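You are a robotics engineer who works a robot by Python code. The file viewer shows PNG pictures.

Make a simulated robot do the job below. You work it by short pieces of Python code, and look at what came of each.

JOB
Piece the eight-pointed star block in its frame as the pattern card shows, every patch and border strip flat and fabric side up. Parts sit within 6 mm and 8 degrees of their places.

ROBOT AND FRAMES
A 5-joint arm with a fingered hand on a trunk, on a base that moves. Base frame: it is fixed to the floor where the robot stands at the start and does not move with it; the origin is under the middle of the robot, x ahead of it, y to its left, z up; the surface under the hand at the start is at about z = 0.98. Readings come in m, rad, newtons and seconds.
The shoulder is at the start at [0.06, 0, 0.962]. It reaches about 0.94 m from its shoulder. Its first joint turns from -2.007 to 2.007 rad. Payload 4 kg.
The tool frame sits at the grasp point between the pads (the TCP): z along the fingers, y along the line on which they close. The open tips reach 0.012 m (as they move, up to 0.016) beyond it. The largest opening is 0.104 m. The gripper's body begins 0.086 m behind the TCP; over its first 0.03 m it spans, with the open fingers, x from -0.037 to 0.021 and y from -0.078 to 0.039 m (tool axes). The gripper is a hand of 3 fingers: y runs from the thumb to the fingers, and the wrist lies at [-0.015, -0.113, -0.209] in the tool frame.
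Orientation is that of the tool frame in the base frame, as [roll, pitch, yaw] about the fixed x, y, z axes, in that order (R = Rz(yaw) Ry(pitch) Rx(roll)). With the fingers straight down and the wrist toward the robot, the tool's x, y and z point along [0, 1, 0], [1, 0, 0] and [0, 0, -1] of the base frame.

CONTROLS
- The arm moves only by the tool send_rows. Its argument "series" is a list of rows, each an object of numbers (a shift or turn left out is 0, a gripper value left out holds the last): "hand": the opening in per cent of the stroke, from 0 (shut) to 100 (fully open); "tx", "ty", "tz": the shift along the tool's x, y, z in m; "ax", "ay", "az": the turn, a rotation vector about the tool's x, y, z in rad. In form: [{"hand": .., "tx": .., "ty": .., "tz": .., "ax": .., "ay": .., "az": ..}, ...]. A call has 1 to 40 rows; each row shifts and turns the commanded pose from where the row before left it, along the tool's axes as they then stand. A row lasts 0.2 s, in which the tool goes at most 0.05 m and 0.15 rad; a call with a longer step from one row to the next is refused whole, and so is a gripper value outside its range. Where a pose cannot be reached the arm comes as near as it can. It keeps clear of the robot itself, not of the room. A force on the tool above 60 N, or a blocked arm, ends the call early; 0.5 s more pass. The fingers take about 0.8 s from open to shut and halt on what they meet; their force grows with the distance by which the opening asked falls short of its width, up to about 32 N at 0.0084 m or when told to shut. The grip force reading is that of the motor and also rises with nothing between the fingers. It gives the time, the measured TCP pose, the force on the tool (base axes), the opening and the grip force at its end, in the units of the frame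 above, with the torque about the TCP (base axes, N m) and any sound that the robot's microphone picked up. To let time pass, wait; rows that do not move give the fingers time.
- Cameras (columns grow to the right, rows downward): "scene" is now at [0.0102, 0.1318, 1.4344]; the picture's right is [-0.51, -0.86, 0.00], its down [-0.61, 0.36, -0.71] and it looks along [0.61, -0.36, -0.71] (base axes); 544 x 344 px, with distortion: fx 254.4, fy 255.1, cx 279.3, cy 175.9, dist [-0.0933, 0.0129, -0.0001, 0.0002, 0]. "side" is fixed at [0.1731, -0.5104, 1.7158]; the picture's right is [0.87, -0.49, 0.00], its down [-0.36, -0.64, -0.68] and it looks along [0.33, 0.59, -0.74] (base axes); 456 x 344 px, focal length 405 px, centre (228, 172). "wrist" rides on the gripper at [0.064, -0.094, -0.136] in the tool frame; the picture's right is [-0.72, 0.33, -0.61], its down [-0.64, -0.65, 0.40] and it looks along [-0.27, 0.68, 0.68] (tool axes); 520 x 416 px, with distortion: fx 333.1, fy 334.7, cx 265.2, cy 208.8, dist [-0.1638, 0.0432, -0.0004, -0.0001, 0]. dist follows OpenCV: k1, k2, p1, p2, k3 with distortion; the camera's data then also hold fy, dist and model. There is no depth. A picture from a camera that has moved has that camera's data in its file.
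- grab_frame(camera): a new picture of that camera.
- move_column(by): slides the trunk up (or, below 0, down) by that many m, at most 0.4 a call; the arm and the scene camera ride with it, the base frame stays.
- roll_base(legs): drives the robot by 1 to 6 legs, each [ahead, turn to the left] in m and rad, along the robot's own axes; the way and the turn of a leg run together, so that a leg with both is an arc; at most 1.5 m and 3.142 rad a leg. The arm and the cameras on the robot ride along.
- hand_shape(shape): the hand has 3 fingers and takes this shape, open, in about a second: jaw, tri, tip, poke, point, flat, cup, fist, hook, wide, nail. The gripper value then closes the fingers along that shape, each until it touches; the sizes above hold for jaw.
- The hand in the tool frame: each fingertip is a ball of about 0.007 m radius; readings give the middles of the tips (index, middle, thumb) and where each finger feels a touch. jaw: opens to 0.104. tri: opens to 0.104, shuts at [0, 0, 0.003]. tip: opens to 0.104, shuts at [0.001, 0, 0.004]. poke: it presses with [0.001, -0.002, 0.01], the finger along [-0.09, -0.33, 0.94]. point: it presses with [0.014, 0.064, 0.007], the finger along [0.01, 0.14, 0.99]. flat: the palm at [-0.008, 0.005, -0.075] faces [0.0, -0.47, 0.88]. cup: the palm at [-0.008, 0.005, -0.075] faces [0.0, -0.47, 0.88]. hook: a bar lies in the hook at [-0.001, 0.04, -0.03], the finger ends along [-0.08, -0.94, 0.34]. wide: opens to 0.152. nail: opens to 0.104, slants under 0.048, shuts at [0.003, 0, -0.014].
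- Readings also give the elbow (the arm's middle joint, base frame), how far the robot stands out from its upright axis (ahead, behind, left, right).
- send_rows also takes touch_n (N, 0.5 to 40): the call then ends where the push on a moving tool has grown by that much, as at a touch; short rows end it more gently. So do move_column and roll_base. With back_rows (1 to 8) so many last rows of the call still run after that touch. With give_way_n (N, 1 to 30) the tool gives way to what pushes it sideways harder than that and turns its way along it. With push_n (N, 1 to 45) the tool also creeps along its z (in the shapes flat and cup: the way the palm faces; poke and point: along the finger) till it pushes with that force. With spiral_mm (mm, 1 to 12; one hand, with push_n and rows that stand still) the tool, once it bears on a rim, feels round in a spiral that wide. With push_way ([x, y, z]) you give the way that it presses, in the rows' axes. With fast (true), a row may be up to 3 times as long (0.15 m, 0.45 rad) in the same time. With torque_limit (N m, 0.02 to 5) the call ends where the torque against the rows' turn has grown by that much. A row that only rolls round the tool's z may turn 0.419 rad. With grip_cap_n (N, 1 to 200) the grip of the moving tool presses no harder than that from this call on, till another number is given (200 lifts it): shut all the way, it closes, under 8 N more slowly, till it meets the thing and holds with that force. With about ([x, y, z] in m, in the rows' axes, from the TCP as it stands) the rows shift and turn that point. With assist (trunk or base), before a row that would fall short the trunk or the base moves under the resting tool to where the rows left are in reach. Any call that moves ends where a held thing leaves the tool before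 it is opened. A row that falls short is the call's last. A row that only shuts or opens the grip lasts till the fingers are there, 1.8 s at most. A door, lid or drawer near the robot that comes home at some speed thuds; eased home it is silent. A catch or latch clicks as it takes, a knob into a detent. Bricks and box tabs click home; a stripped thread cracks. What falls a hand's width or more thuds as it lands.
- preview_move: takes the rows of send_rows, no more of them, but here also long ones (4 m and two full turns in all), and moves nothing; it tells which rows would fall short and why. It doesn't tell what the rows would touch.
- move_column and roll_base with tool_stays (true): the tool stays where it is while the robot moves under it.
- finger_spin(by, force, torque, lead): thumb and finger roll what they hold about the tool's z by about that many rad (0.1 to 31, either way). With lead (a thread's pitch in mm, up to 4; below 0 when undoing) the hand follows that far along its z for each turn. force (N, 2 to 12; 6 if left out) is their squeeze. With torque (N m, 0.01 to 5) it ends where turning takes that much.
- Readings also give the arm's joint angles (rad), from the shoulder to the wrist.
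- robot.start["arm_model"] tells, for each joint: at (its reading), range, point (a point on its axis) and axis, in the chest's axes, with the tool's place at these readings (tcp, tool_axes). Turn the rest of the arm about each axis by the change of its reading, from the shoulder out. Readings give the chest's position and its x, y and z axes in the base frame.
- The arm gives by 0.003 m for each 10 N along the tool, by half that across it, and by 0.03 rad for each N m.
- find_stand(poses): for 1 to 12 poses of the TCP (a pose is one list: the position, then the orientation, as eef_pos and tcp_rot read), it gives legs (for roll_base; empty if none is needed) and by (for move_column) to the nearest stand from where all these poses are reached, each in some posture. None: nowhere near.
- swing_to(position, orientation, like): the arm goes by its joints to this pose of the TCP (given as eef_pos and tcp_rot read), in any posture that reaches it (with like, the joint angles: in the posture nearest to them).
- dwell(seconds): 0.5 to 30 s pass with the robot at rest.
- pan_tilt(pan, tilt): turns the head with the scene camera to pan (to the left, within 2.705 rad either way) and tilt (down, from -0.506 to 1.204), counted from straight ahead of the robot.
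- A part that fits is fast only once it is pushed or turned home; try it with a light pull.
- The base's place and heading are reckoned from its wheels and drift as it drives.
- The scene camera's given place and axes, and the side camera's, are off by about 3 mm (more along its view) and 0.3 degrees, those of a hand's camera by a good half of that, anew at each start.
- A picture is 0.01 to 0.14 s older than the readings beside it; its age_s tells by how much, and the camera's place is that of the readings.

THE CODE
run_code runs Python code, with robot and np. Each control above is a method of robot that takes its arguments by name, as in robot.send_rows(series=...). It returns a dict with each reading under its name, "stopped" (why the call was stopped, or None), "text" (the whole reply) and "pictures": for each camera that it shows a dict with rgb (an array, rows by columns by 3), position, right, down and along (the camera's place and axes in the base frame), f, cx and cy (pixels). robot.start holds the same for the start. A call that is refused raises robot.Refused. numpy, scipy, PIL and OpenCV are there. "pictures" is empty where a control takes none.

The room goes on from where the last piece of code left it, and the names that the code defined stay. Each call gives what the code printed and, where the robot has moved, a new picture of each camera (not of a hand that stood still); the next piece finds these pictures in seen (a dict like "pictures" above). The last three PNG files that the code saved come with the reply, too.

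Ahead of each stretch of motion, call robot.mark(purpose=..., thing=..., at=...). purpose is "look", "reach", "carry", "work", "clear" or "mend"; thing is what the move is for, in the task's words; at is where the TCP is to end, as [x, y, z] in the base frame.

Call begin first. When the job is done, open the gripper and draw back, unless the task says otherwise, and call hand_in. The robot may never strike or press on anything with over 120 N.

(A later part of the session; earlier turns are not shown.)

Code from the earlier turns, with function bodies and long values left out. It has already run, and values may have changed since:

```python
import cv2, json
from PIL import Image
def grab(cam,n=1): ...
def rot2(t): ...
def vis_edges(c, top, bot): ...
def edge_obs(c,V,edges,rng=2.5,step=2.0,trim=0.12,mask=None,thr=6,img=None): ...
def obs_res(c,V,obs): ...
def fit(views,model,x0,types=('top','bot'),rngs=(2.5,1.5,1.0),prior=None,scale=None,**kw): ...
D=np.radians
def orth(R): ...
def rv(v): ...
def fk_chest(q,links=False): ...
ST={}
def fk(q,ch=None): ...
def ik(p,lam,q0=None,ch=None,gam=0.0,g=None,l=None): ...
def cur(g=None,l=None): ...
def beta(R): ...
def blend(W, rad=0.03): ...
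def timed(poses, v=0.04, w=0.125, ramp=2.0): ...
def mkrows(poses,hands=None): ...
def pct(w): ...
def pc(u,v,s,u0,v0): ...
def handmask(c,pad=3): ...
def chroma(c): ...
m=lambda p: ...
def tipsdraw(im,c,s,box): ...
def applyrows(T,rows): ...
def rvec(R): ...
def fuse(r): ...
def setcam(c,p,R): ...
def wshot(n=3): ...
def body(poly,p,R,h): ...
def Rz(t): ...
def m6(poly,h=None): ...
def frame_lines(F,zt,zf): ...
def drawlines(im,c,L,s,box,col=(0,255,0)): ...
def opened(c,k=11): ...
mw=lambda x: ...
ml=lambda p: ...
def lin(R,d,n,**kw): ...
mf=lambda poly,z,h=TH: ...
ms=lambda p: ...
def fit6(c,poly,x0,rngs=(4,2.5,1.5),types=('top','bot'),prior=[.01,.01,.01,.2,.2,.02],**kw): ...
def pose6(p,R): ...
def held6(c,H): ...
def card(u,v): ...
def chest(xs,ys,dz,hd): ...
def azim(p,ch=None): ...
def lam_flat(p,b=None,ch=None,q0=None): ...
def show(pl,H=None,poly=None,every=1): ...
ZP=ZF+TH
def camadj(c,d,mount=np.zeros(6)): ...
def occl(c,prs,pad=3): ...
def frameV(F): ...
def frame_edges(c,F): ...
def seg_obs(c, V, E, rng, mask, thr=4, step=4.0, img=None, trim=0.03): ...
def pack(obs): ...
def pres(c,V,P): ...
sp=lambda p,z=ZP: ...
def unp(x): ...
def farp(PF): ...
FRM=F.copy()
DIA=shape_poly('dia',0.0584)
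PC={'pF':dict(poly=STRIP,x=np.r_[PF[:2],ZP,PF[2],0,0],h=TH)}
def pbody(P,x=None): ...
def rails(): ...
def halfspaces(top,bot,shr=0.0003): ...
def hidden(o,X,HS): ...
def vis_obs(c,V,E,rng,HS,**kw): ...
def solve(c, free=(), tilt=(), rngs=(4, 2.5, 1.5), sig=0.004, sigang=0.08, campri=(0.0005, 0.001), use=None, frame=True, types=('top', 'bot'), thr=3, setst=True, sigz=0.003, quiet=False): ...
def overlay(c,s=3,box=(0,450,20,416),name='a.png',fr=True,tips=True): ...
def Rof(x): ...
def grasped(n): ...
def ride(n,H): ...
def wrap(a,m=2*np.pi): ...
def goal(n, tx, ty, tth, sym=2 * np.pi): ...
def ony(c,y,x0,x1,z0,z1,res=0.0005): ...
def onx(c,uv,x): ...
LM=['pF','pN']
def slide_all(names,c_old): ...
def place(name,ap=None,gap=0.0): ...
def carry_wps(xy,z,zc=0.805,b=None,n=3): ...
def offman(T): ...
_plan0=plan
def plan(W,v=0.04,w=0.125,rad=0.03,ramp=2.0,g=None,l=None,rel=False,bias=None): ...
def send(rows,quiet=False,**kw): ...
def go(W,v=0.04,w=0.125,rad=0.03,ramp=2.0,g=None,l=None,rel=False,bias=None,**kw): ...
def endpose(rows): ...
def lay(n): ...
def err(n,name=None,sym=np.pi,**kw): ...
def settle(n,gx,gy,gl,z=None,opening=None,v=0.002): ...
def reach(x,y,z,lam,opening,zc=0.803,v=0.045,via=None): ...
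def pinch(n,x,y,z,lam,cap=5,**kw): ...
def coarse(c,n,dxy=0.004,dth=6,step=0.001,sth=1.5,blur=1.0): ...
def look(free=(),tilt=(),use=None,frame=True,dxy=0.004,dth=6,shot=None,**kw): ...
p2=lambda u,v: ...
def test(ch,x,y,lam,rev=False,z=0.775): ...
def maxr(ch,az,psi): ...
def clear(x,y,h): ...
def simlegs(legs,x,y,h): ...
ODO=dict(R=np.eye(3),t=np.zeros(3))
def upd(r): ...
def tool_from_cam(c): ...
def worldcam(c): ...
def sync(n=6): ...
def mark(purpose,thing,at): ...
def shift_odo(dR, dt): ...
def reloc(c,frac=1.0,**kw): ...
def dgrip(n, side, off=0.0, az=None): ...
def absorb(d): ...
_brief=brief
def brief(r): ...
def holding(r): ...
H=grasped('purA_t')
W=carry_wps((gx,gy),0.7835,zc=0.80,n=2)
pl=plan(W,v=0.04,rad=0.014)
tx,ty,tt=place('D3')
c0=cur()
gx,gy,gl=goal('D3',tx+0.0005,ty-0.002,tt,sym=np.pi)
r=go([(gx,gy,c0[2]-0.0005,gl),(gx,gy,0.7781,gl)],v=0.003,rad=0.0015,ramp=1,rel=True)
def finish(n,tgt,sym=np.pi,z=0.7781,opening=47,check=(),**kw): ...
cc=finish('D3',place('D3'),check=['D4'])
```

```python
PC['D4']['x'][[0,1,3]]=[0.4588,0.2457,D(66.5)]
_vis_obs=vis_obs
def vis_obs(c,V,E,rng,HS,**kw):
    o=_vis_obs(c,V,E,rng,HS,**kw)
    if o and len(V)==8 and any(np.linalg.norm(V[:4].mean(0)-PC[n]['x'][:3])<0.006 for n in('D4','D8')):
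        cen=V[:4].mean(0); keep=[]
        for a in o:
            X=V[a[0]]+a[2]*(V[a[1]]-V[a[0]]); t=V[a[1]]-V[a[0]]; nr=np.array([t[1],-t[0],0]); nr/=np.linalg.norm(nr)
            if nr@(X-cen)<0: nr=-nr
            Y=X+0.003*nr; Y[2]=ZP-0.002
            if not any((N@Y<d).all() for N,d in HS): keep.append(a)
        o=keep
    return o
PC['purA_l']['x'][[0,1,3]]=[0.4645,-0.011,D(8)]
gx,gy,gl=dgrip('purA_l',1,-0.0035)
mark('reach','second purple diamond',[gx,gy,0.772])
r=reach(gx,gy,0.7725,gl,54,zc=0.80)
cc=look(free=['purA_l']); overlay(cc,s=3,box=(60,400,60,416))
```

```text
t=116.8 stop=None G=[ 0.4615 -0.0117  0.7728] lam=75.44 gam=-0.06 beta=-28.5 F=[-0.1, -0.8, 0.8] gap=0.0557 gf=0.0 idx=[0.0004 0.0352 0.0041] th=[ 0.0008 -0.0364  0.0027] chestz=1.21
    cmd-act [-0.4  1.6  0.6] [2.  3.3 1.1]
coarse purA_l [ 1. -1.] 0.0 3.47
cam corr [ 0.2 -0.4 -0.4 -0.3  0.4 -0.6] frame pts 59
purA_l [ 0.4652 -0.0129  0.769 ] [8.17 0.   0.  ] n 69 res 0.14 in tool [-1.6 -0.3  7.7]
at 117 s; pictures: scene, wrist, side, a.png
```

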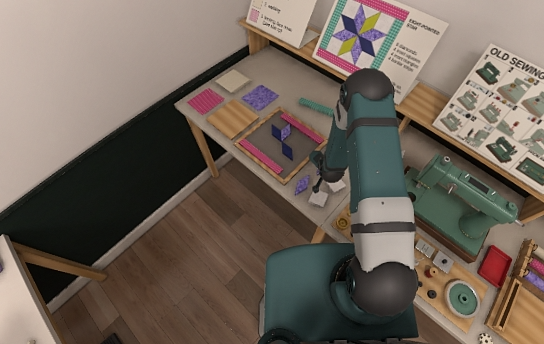

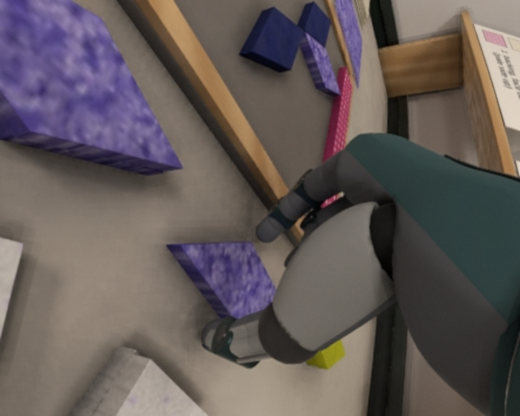

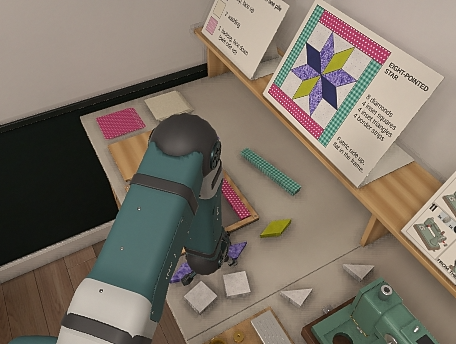

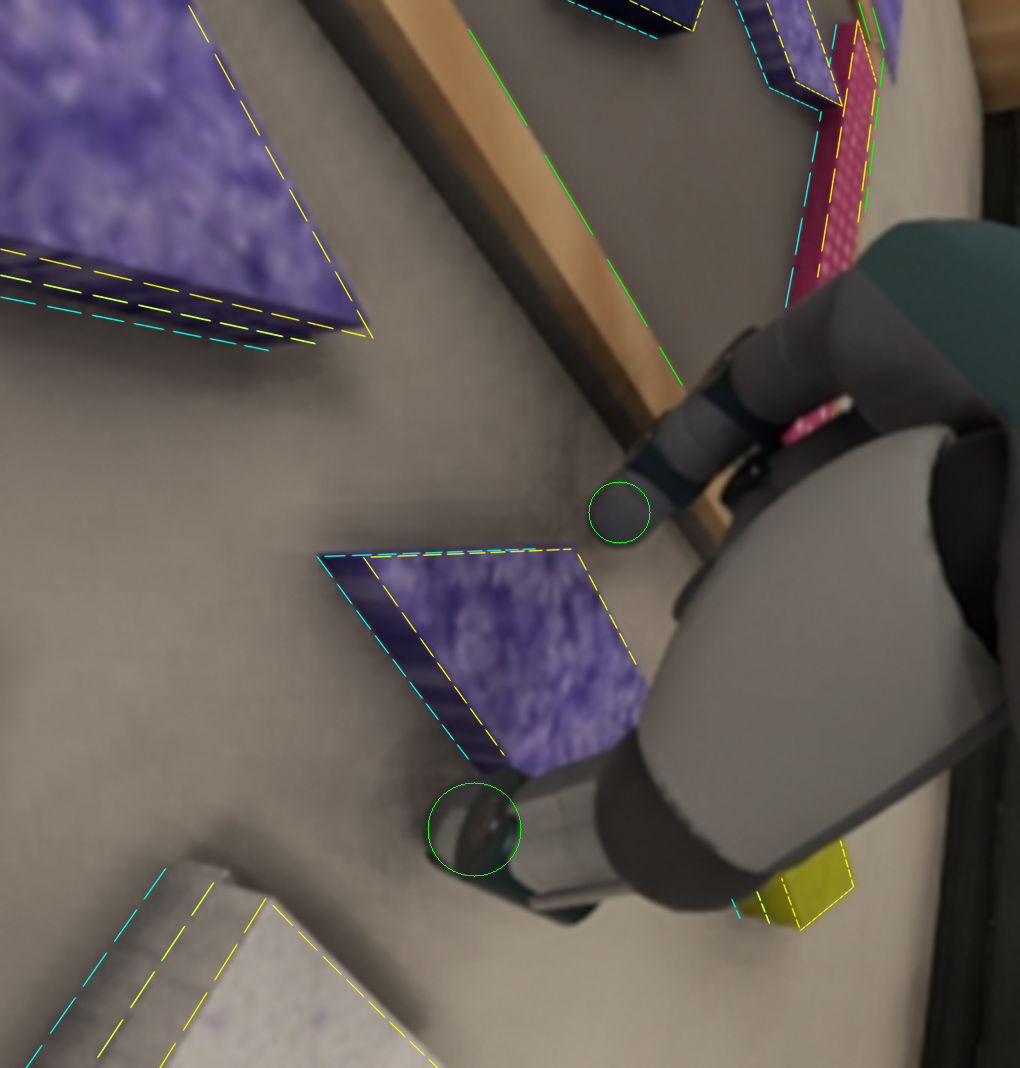

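```python
def foot(n,t=None):
    P=PC[n]; x=P['x']; t=(x[0],x[1],x[3]) if t is None else t; return P['poly']@rot2(t[2]).T+t[:2]
def ptseg(p,A):
    a=A; b=np.roll(A,-1,0); d=b-a; t=np.clip(((p-a)*d).sum(1)/(d*d).sum(1),0,1); return np.linalg.norm(a+t[:,None]*d-p,axis=1).min()
def pdist(A,B):
    sep=-1
    for P_,Q_ in((A,B),(B,A)):
        d=np.roll(P_,-1,0)-P_; nr=np.c_[d[:,1],-d[:,0]]; nr/=np.linalg.norm(nr,axis=1,keepdims=True); nr*=np.sign(((P_-P_.mean(0))*nr).sum(1))[:,None]
        sep=max(sep,((Q_[None]-P_[:,None])*nr[:,None]).sum(2).min(1).max())
    if sep<=0: return sep
    return min(min(ptseg(p,B) for p in A),min(ptseg(p,A) for p in B))
def gaps(n,t=None,A=None,lim=0.008):
    A=foot(n,t) if A is None else A; out={}
    for m_ in LM:
        if m_!=n:
            d=pdist(A,foot(m_))
            if d<lim: out[m_]=round(float(d)*1000,1)
    q=(A-FRM[:2])@rot2(FRM[2])
    for nm,d in zip(('far','near','left','right'),(FRM[3]/2-q[:,0].max(),FRM[3]/2+q[:,0].min(),FRM[3]/2-q[:,1].max(),FRM[3]/2+q[:,1].min())):
        if d<lim: out[nm]=round(float(d)*1000,1)
    return out
def fgaps(gx,gy,gl,half,skip=None):
    u=np.array([np.cos(gl),np.sin(gl)]); out={}
    for nm,p,r_ in(('idx',np.array([gx,gy])+u*half,0.007),('th',np.array([gx,gy])-u*(half+0.002),0.0085)):
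        for m_ in LM:
            if m_!=skip:
                d=ptseg(p,foot(m_))-r_
                if d<0.005: out[nm+'-'+m_]=round(float(d)*1000,1)
    return out
gx,gy,gl=dgrip('purA_l',1,-0.0037)
r=pinch('purA_l',gx,gy,0.7697,gl); assert holding(r)
cc=look(free=['purA_l'],dxy=0.002,dth=3); H=grasped('purA_l')
t1=(0.3871,0.1798,D(27.5)); print(gaps('purA_l',t1),gaps('purA_l',place('D7')))
gx,gy,gl=goal('purA_l',*t1,sym=np.pi); print(np.degrees(gl),np.degrees(lam_flat([gx,gy])),fgaps(gx,gy,gl,0.025),fgaps(*goal('purA_l',*place('D7'),sym=np.pi),0.025))
mark('carry','second purple diamond',[gx,gy,0.78])
W=carry_wps((gx,gy),0.789,zc=0.80,n=2); W[-1]=(*W[-1][:3],gl); W[-2]=(*W[-2][:3],gl)
r=go(W,v=0.04,rad=0.011,bias=[0,0.001,0.0005]); PC['D7']=PC.pop('purA_l'); ride('D7',H)
cc=look(tilt=['D7'],sigz=0.0003,dxy=0.002,dth=3); overlay(cc,box=(0,450,0,416)); print(gaps('D7'))
```

```text
t=118.4 stop=None G=[ 0.4611 -0.0107  0.7696] lam=75.55 gam=-0.01 beta=-28.5 F=[0.5, 0.6, 0.6] gap=0.0361 gf=4.6 idx=[0.0002 0.0248 0.0039] th=[ 0.     -0.027   0.0027] chestz=1.21
    {'touch': [[0.0005, 0.0206, 0.0036], None, [0.0, -0.0209, 0.0034]]}
    cmd-act [-0.   0.7  1.1] [ 1.6 -1.1  3.7]
coarse purA_l [-1.  2.] 0.0 3.31
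cam corr [ 0.2 -0.2 -0.  -0.5  0.7 -0.8] frame pts 58
purA_l [ 0.4651 -0.0117  0.769 ] [8.07 0.   0.  ] n 54 res 0.15 in tool [-3.1 -0.2  5.4]
{'pN': 3.1, 'D4': 2.5, 'D8': 3.7} {'pN': 1.9, 'D4': 0.6, 'D8': 0.4, 'D3': 1.2}
94.93489747577016 94.02840343961584 {'th-D8': 2.2} {'th-D8': 3.7}
t=120.5 stop=None G=[0.3815 0.1773 0.7898] lam=94.66 gam=-0.03 beta=-29.2 F=[-0.1, 0.5, -0.2] gap=0.036 gf=5.3 idx=[0.0002 0.0248 0.0039] th=[ 0.     -0.027   0.0027] chestz=1.21
    {'touch': [[0.0, 0.0202, 0.0042], None, [0.0003, -0.0204, 0.0027]]}
    cmd-act [ 1.8  3.  -0.3] [ 0.8 -4.   4.8]
coarse D7 [0. 0.] 0.0 3.67
cam corr [ 0.7 -0.2  0.1 -0.3 -0.2 -0.7] frame pts 88
D7 [0.3862 0.1778 0.7893] [26.88  0.18 -1.42] n 54 res 0.19 in tool [-3.2 -0.   5.5]
{'pN': 1.9, 'D4': 3.1, 'D8': 3.0, 'D3': 7.3}
at 120 s; pictures: scene, wrist, side, a.png
```

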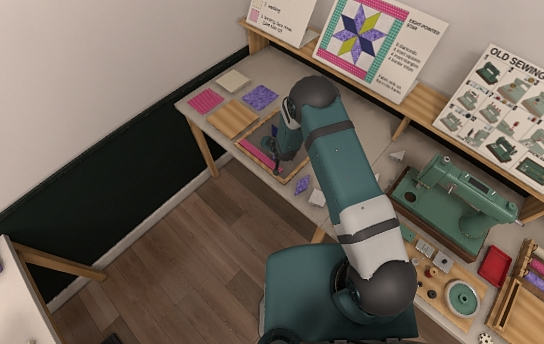

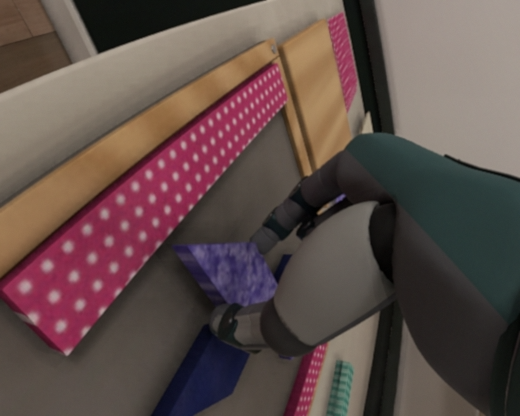

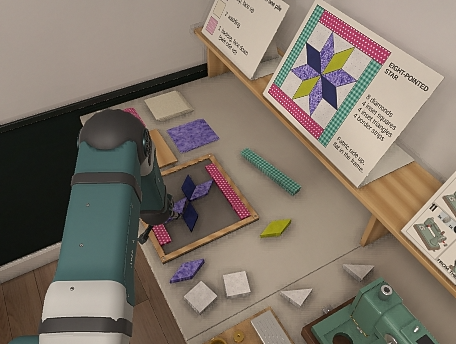

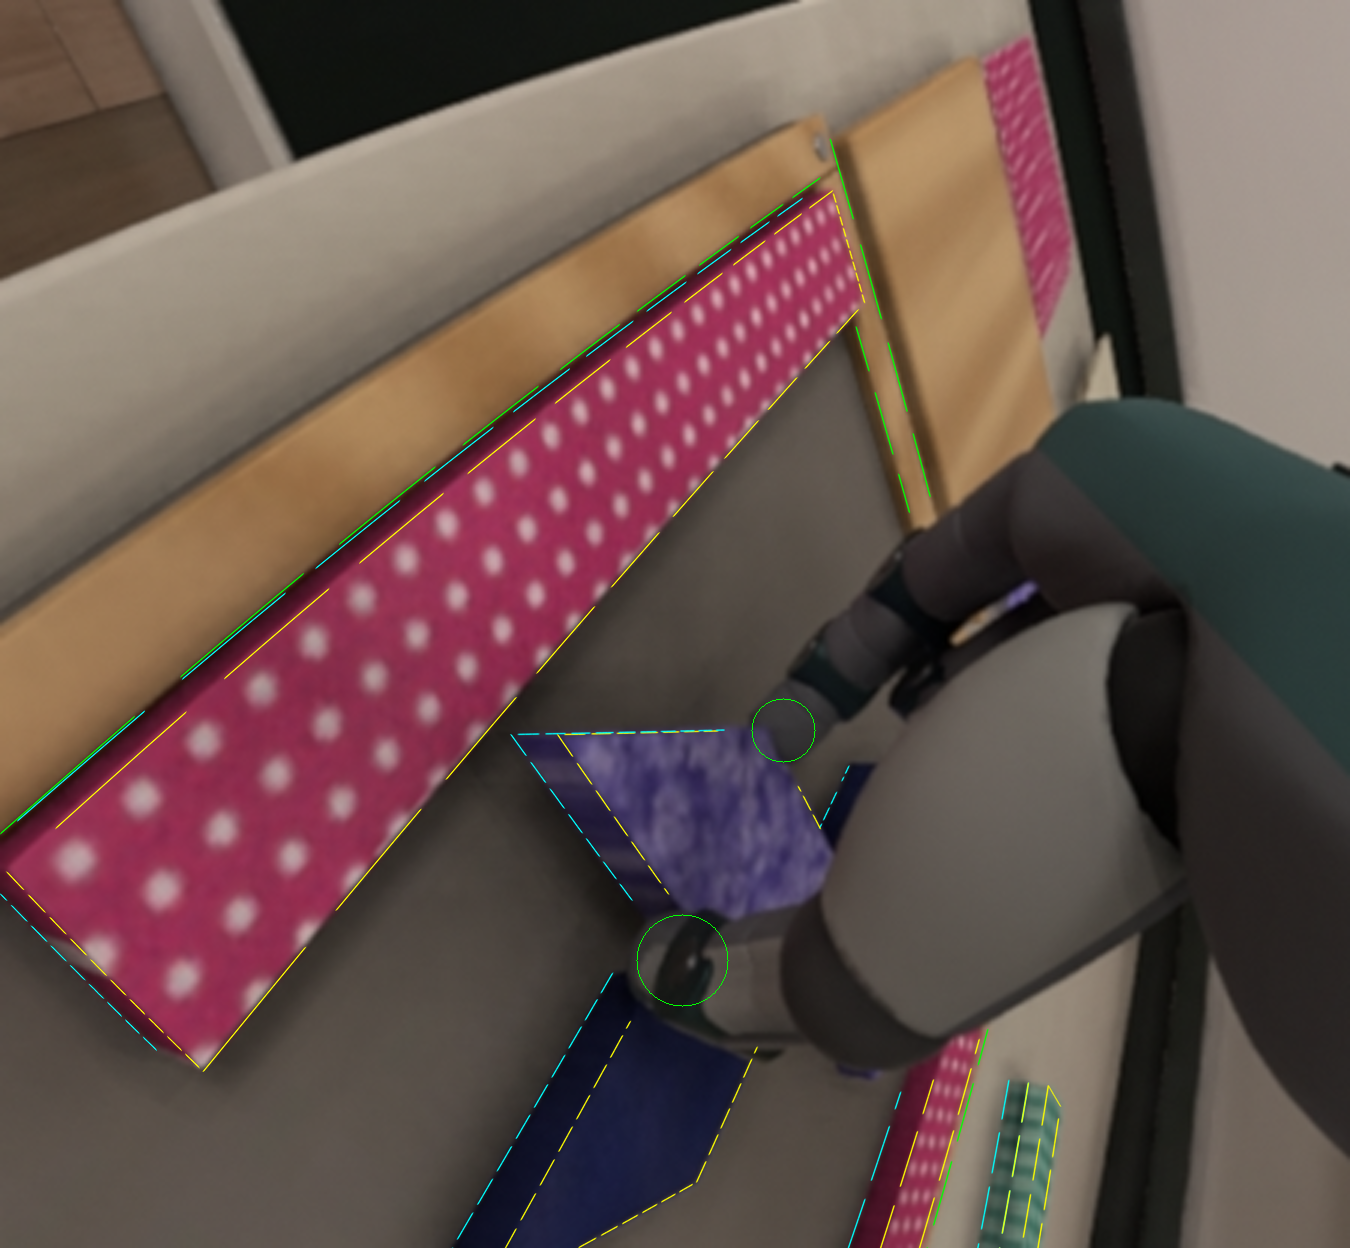

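```python
tx,ty,tt=place('D7'); c0=cur()
g1=goal('D7',0.3868,0.179,PC['D7']['x'][3],sym=np.pi); g2=goal('D7',tx-0.0003,ty+0.0012,tt,sym=np.pi)
r=go([(g1[0],g1[1],0.786,g1[2]),(g1[0],g1[1],0.7778,g1[2]),(g2[0],g2[1],0.7778,g2[2])],v=0.005,w=0.04,rad=0.002,ramp=1,rel=True)
slide_all(['D7'],c0); lay('D7')
cc=look(free=['D7'],dxy=0.002,dth=3); overlay(cc,s=4,box=(100,340,130,416)); err('D7'); print(gaps('D7'))
```

```text
t=122.3 stop=None G=[0.3848 0.1778 0.7773] lam=90.26 gam=-0.05 beta=-24.9 F=[-0.1, 0.5, 0.0] gap=0.036 gf=5.3 idx=[0.0002 0.0248 0.0039] th=[ 0.     -0.027   0.0027] chestz=1.21
    {'touch': [[-0.0001, 0.0199, 0.0049], None, [-0.0001, -0.0218, 0.0046]]}
    cmd-act [-0.   1.2  0. ] [1.9 1.5 2.8]
coarse D7 [-1.  0.] 1.5 3.66
cam corr [-0.  -0.   0.2 -0.2  0.4 -0. ] frame pts 90
D7 [0.388  0.1782 0.777 ] [23.32  0.    0.  ] n 51 res 0.15 in tool [-2.7 -0.   4.9]
D7 error mm [0.1 3.1] deg 0.95
{'pN': 2.3, 'D4': -0.2, 'D8': 2.4, 'D3': 3.2}
at 122 s; pictures: scene, wrist, side, a.png
```

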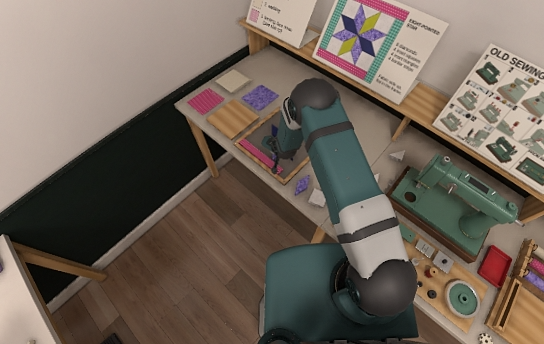

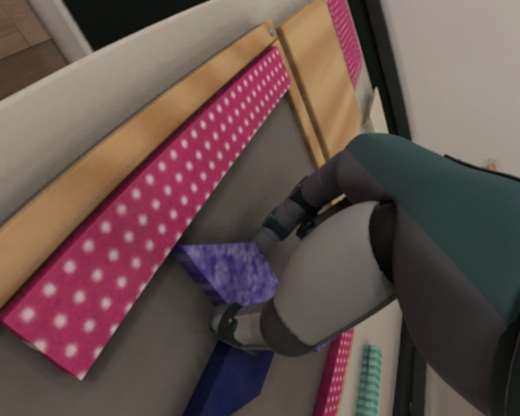

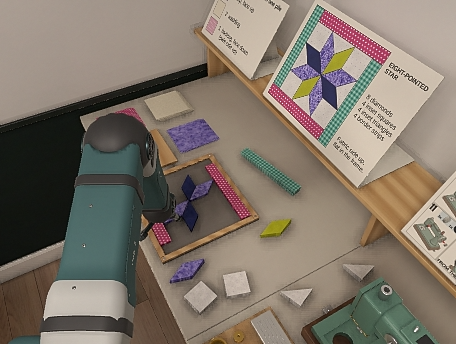

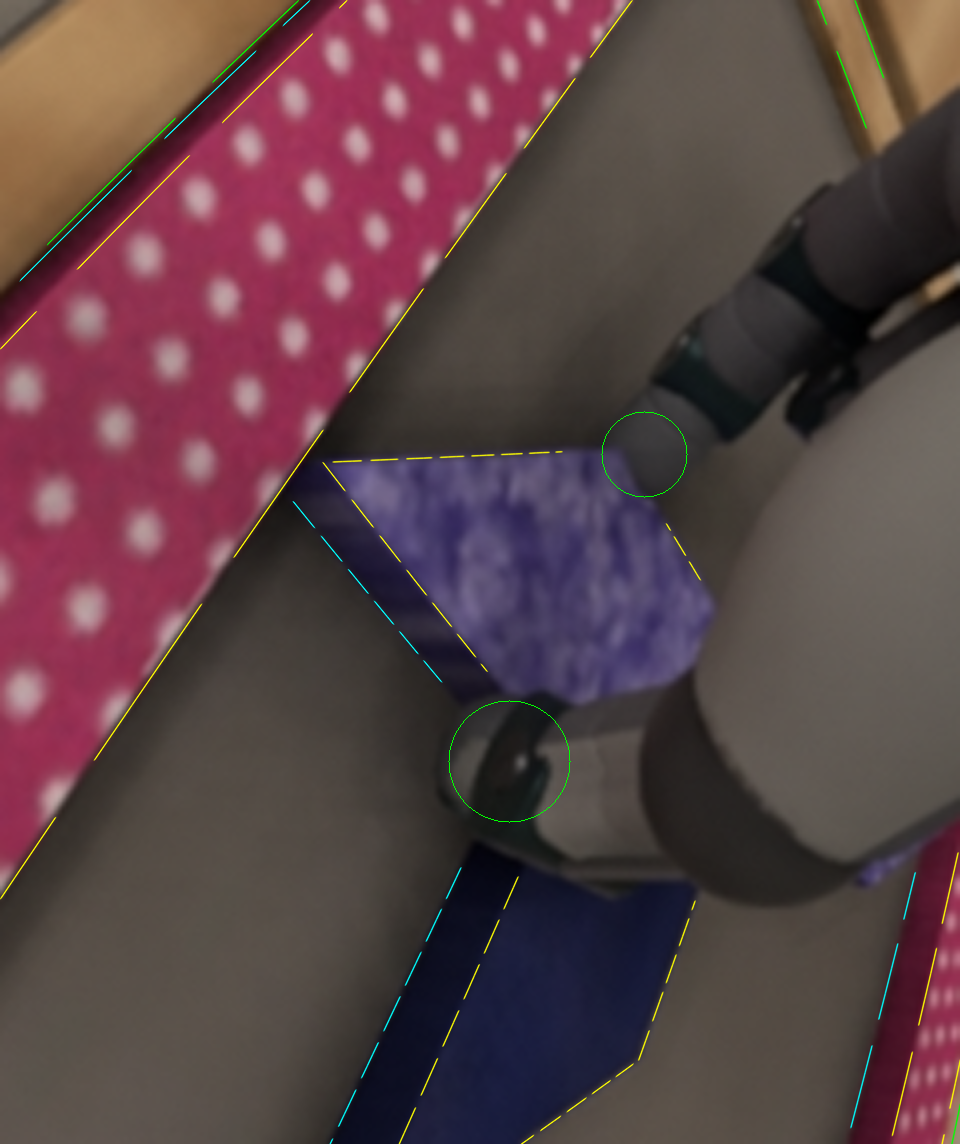

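```python
BIAS=np.array([0.0002,0.0012,0.0004])
def plan(W,v=0.04,w=0.125,rad=0.03,ramp=2.0,g=None,l=None,rel=False,bias=None):
    pl=_plan0(W,v,w,rad,ramp,g,l); cp,cR=ST['cmd']; dp=cp-ST['p']; dR=rvec(cR@ST['R'].T); b=BIAS if bias is None else np.array(bias)
    keep=0.5 if rel is True else float(rel); P_=[]; n=len(pl['Q'])
    for k,q in enumerate(pl['Q']):
        p,R=fk(q); a=keep+(1-keep)*max(0,1-(k+1)/min(n,3))
        P_.append((p+a*dp+(1-a)*b,rv(a*dR)@R))
    pl['rows']=mkrows([ST['cmd']]+P_,[r_.get('hand') for r_ in pl['rows']]); pl['end']=P_[-1]; return pl
def settle(n,gx,gy,gl,z=None,opening=None,v=0.002,rel=0.8):
    z=cur()[2] if z is None else z
    rows=plan([(gx,gy,z,gl)],v=v,w=0.03,ramp=1,rel=rel)['rows']
    return send(rows+([{},{'hand':opening}] if opening is not None else []))
tx,ty,tt=place('D7')
cc=finish('D7',(tx-0.0002,ty-0.0002,tt),z=0.7778,opening=46); overlay(cc,s=4,box=(100,340,130,416)); err('D7'); print(gaps('D7'))
```

```text
t=124.3 stop=None G=[0.3853 0.1749 0.7779] lam=89.49 gam=-0.25 beta=-24.0 F=[0.1, 0.3, 0.0] gap=0.048 gf=0.1 idx=[0.     0.0323 0.0032] th=[-0.0005 -0.0319  0.0031] chestz=1.21
    {'mean force': [0.04, -0.35, 0.66], 'touch': [[0.0034, 0.0344, 0.0113], None, None]}
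    cmd-act [-0.8  0.9 -0.1] [ 6.   3.5 -0.9]
coarse D7 [0. 0.] 0.0 3.67
cam corr [-0.1 -0.1 -0.4 -0.2 -0.  -1. ] frame pts 95
D7 [0.3886 0.1749 0.777 ] [21.99  0.    0.  ] n 61 res 0.14 in tool [-2.9 -0.3  4.8]
D7 error mm [ 0.7 -0.2] deg -0.37
{'pN': 2.4, 'D4': 1.1, 'D8': -0.3, 'D3': 1.2}
at 124 s; pictures: scene, wrist, side, a.png
```

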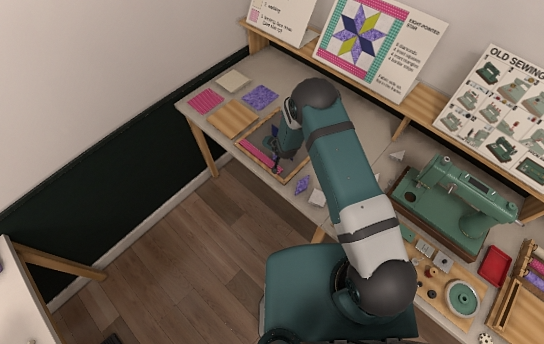

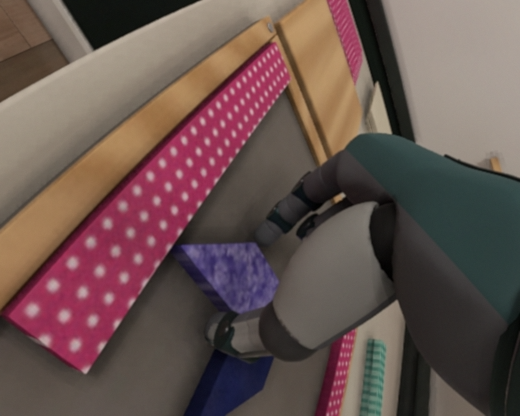

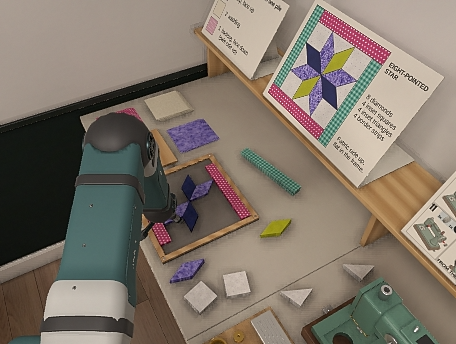

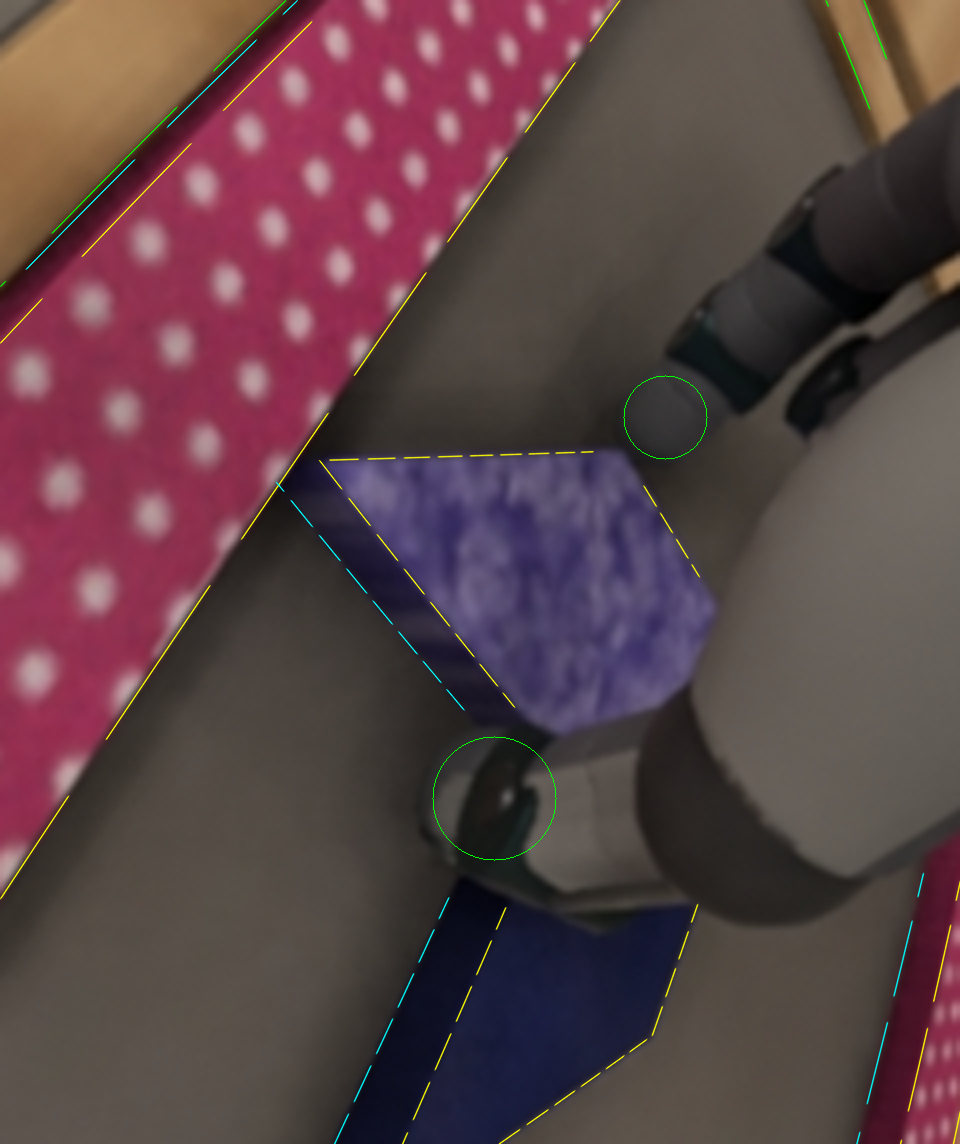

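```python
gx,gy,gl=dgrip('green_t',1,0.002)
mark('reach','green diamonds',[gx,gy,0.772])
r=reach(gx,gy,0.791,gl,55,zc=0.80)
cc=look(free=['green_t','green_l'],frame=True); overlay(cc,s=3,box=(60,400,60,416))
```

```text
t=126.7 stop=None G=[ 0.6098 -0.009   0.7922] lam=69.51 gam=-0.10 beta=-32.2 F=[-0.5, -0.4, -0.4] gap=0.0587 gf=0.1 idx=[-0.0003  0.0363  0.0038] th=[-0.0004 -0.0365  0.0037] chestz=1.21
    cmd-act [ 3.1  0.7 -0.8] [ 2.1  0.6 -4.9]
coarse green_t [1. 1.] 0.0 3.7
coarse green_l [0. 2.] -1.5 4.14
cam corr [ 0.2 -0.2 -0.4  0.3  0.6 -0.5] frame pts 45
green_t [ 0.612  -0.0081  0.778 ] [2.11 0.   0.  ] n 94 res 0.16 in tool [ 6.1  1.3 15.5]
green_l [ 0.6105 -0.0077  0.769 ] [-0.18  0.    0.  ] n 55 res 0.1 in tool [12.2  1.2 22.3]
at 127 s; pictures: scene, wrist, side, a.png
```

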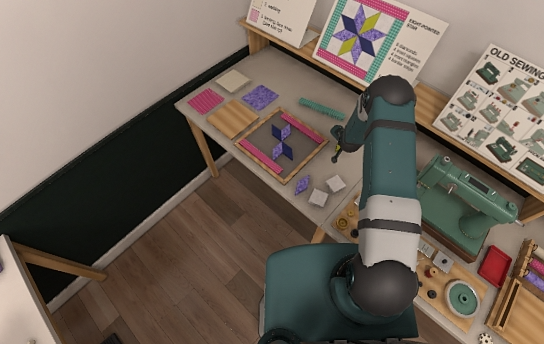

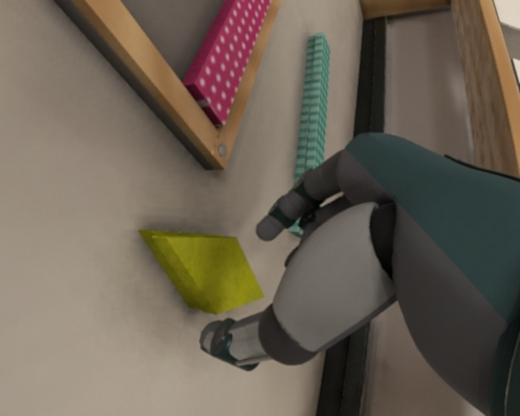

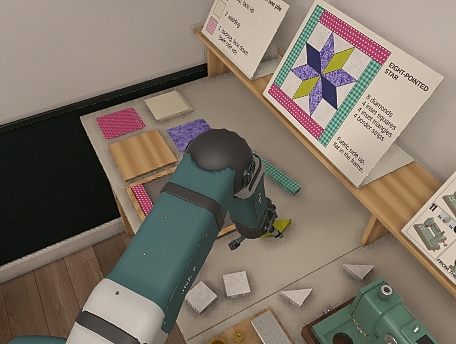

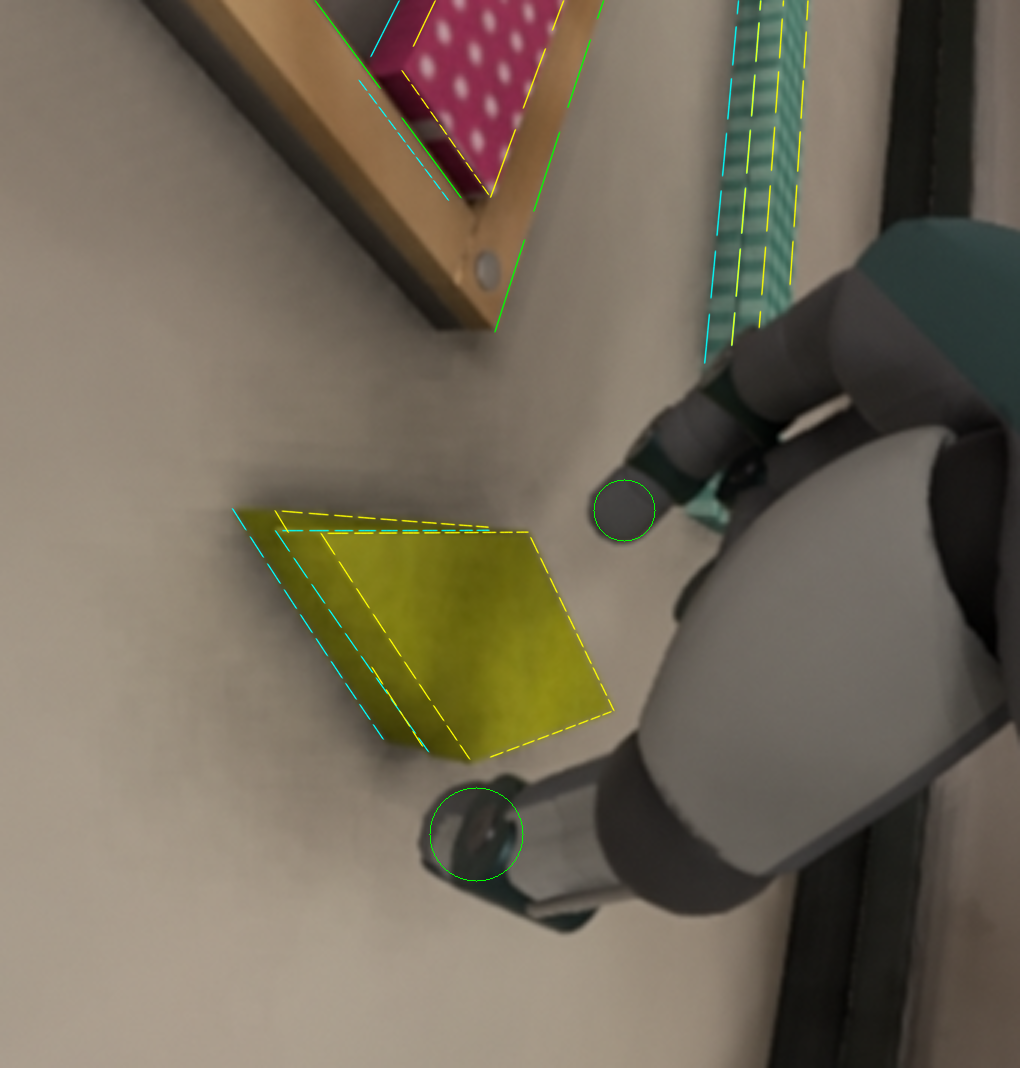

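```python
import inspect
print(cur())
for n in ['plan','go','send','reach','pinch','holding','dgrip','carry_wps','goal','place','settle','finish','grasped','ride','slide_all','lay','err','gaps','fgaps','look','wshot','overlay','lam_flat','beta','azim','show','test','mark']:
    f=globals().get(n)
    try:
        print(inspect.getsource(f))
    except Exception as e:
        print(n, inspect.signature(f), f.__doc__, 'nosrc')
```

```text
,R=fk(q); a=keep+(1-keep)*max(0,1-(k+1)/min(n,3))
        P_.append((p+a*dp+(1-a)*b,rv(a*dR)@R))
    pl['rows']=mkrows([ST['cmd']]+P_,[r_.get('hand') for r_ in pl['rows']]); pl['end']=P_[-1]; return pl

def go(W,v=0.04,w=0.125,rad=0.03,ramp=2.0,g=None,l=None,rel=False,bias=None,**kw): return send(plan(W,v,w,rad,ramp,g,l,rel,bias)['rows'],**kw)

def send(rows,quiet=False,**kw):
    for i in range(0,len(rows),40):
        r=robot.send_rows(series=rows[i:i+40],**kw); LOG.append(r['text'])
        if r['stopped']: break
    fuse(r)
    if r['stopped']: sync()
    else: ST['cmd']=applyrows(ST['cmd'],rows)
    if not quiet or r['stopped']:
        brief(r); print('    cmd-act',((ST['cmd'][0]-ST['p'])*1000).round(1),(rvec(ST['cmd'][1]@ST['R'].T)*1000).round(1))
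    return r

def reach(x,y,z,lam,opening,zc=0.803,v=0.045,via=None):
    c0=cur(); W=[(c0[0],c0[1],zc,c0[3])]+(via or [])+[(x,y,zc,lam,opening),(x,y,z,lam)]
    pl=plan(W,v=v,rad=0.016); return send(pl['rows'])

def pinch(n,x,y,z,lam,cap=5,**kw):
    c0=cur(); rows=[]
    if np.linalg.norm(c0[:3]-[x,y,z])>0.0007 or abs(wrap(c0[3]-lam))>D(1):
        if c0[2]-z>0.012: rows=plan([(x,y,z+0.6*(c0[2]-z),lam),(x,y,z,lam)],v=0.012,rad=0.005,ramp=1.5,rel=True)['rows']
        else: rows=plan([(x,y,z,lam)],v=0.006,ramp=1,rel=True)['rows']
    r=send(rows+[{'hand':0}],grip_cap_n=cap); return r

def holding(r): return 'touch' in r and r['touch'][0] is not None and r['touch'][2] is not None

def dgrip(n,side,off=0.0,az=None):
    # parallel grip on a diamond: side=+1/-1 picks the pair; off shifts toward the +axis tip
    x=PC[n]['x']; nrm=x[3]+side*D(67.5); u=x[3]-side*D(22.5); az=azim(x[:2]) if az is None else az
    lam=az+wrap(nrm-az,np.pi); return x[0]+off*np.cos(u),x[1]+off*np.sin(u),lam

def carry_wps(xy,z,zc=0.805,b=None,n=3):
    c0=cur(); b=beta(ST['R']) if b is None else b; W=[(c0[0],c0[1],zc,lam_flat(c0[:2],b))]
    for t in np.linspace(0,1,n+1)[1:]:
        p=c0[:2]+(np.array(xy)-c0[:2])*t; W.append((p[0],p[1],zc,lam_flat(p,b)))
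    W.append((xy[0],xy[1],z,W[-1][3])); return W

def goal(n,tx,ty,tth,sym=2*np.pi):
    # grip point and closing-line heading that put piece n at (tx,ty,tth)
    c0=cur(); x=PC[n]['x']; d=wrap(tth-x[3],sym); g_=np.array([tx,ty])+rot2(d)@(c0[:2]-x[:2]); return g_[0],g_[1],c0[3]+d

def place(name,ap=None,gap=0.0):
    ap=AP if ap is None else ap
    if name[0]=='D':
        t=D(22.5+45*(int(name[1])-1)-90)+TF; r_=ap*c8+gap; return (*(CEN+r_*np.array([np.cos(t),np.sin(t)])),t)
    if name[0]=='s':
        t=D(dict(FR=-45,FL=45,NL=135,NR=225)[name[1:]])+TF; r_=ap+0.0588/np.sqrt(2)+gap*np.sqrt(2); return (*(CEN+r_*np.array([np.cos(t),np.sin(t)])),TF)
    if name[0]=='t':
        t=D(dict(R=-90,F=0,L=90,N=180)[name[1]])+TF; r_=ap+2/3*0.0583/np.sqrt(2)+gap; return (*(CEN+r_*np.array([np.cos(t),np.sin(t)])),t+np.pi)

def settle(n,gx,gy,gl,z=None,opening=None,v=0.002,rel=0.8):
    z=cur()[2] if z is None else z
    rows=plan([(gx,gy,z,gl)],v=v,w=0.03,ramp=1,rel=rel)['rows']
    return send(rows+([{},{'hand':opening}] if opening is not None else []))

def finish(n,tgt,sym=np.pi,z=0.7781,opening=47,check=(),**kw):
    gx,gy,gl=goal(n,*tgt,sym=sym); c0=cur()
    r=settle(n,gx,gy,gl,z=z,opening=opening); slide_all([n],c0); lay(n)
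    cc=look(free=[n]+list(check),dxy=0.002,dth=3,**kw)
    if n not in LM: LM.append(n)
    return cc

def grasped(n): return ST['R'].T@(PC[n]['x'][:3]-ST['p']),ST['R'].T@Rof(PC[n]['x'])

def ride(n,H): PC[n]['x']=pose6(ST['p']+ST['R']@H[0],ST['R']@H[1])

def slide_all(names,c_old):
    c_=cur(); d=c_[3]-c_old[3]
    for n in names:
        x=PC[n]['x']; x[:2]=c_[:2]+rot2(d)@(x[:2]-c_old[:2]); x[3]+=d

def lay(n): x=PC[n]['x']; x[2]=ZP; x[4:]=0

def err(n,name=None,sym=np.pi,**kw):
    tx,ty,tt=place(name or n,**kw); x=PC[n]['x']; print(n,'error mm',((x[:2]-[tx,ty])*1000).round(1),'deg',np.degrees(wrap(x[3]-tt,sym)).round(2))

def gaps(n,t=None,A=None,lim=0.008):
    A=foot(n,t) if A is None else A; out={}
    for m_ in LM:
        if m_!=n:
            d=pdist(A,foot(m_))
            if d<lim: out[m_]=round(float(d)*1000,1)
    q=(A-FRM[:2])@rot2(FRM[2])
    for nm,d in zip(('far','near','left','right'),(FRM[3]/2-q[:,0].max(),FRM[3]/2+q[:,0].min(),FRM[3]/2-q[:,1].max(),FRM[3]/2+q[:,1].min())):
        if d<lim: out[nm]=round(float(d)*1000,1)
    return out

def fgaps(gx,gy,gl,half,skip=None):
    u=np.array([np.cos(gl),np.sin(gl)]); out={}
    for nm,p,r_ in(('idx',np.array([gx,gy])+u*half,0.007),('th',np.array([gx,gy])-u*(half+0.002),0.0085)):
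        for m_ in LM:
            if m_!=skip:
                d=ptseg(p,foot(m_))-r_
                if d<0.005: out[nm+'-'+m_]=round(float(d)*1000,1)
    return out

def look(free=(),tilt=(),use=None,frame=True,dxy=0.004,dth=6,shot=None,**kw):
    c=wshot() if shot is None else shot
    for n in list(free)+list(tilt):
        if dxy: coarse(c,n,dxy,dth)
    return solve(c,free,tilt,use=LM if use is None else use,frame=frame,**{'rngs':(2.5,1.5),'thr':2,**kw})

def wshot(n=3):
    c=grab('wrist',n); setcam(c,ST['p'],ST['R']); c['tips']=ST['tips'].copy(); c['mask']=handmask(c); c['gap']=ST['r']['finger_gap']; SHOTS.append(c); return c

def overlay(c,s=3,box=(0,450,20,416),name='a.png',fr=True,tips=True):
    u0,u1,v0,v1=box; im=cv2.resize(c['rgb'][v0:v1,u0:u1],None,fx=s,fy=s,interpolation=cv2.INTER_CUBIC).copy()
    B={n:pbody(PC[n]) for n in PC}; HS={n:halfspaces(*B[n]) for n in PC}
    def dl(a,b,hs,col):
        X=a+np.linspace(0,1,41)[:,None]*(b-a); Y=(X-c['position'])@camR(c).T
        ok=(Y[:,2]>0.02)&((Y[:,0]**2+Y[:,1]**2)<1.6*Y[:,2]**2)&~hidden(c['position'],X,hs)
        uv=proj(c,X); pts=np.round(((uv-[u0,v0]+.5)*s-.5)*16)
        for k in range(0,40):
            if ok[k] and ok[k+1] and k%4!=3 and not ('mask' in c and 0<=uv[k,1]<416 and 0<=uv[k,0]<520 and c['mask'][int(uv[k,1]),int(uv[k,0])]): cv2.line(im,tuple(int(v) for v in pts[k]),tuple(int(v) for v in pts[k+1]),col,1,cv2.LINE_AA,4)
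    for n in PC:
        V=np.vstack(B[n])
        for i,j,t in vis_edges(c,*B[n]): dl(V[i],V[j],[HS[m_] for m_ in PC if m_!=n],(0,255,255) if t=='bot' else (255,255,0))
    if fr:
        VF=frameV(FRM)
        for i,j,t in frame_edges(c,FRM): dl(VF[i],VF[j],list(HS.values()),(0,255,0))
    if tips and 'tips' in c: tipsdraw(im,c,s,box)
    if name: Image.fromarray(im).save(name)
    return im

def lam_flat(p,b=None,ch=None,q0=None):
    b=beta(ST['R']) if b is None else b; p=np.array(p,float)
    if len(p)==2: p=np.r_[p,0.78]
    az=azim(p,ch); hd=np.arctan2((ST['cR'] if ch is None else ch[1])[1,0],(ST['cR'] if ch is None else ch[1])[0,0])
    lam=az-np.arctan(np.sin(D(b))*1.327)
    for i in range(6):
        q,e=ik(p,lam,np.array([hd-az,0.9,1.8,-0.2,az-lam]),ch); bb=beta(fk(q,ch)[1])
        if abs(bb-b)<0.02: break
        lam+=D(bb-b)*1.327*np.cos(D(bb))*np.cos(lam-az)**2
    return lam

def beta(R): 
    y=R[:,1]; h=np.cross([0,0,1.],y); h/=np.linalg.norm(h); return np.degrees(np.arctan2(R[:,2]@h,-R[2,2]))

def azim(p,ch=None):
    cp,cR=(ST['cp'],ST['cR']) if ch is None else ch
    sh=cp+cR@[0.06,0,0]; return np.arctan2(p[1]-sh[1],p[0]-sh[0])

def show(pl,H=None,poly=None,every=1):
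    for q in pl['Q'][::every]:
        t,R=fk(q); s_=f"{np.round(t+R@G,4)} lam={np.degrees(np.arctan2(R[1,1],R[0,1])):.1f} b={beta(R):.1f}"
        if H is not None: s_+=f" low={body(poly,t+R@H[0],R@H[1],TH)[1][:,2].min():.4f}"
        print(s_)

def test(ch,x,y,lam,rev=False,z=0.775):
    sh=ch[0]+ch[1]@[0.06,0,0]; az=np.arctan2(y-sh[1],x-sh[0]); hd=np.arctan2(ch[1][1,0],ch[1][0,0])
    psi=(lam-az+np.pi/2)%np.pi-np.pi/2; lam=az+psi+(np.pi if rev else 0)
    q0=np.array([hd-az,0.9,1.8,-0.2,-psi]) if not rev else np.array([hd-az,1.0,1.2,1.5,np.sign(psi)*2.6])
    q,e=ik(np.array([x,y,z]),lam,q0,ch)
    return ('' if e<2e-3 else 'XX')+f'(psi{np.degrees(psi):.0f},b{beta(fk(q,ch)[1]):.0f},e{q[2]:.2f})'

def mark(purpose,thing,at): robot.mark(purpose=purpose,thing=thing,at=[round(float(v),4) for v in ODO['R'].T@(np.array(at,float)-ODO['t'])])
at 127 s; pictures: none, as the robot has not moved
```

```python
print(cur(), np.degrees(cur()[3]), ST['r']['finger_gap'])
for n in PC: print(n, PC[n]['x'][:3].round(4), np.degrees(PC[n]['x'][3:]).round(1))
c=wshot(); overlay(c,2,(0,520,0,416))
Image.fromarray(cv2.resize(grab('scene',3)['rgb'],None,fx=2,fy=2,interpolation=cv2.INTER_CUBIC)).save('b.png')
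Image.fromarray(cv2.resize(grab('side',3)['rgb'],None,fx=2,fy=2,interpolation=cv2.INTER_CUBIC)).save('c.png')
```

```text
[ 0.60999332 -0.00919302  0.7918467   1.21271542 -0.00168279] 69.48347525926687 0.0587
pF [0.5561 0.1806 0.777 ] [-90.6   0.    0. ]
pN [0.3211 0.2122 0.777 ] [-90.5   0.    0. ]
green_t [ 0.612  -0.0081  0.778 ] [2.1 0.  0. ]
green_l [ 0.6105 -0.0077  0.769 ] [-0.2  0.   0. ]
purB_t [ 0.3365 -0.0078  0.778 ] [7.9 0.  0. ]
purB_l [ 0.3365 -0.0078  0.769 ] [7.9 0.  0. ]
sqA_t [ 0.4269 -0.1039  0.778 ] [-17.9   0.    0. ]
sqA_l [ 0.4269 -0.1039  0.769 ] [-17.9   0.    0. ]
sqB_t [ 0.3326 -0.0906  0.778 ] [16.6  0.   0. ]
sqB_l [ 0.3326 -0.0906  0.769 ] [16.6  0.   0. ]
tri1_t [ 0.5438 -0.2043  0.778 ] [-113.3    0.     0. ]
tri1_l [ 0.5438 -0.2043  0.769 ] [-113.3    0.     0. ]
tri2_t [ 0.7243 -0.225   0.778 ] [-121.3    0.     0. ]
tri2_l [ 0.7243 -0.225   0.769 ] [-121.3    0.     0. ]
teal_t [0.718 0.189 0.778] [-77.   0.   0.]
teal_l [0.718 0.189 0.769] [-77.   0.   0.]
D4 [0.4588 0.2457 0.777 ] [66.5  0.   0. ]
D8 [0.4169 0.145  0.777 ] [427.1   0.    0. ]
D3 [0.4888 0.2165 0.777 ] [22.1  0.   0. ]
D7 [0.3886 0.1749 0.777 ] [22.  0.  0.]
at 127 s; pictures: a.png, b.png, c.png
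```

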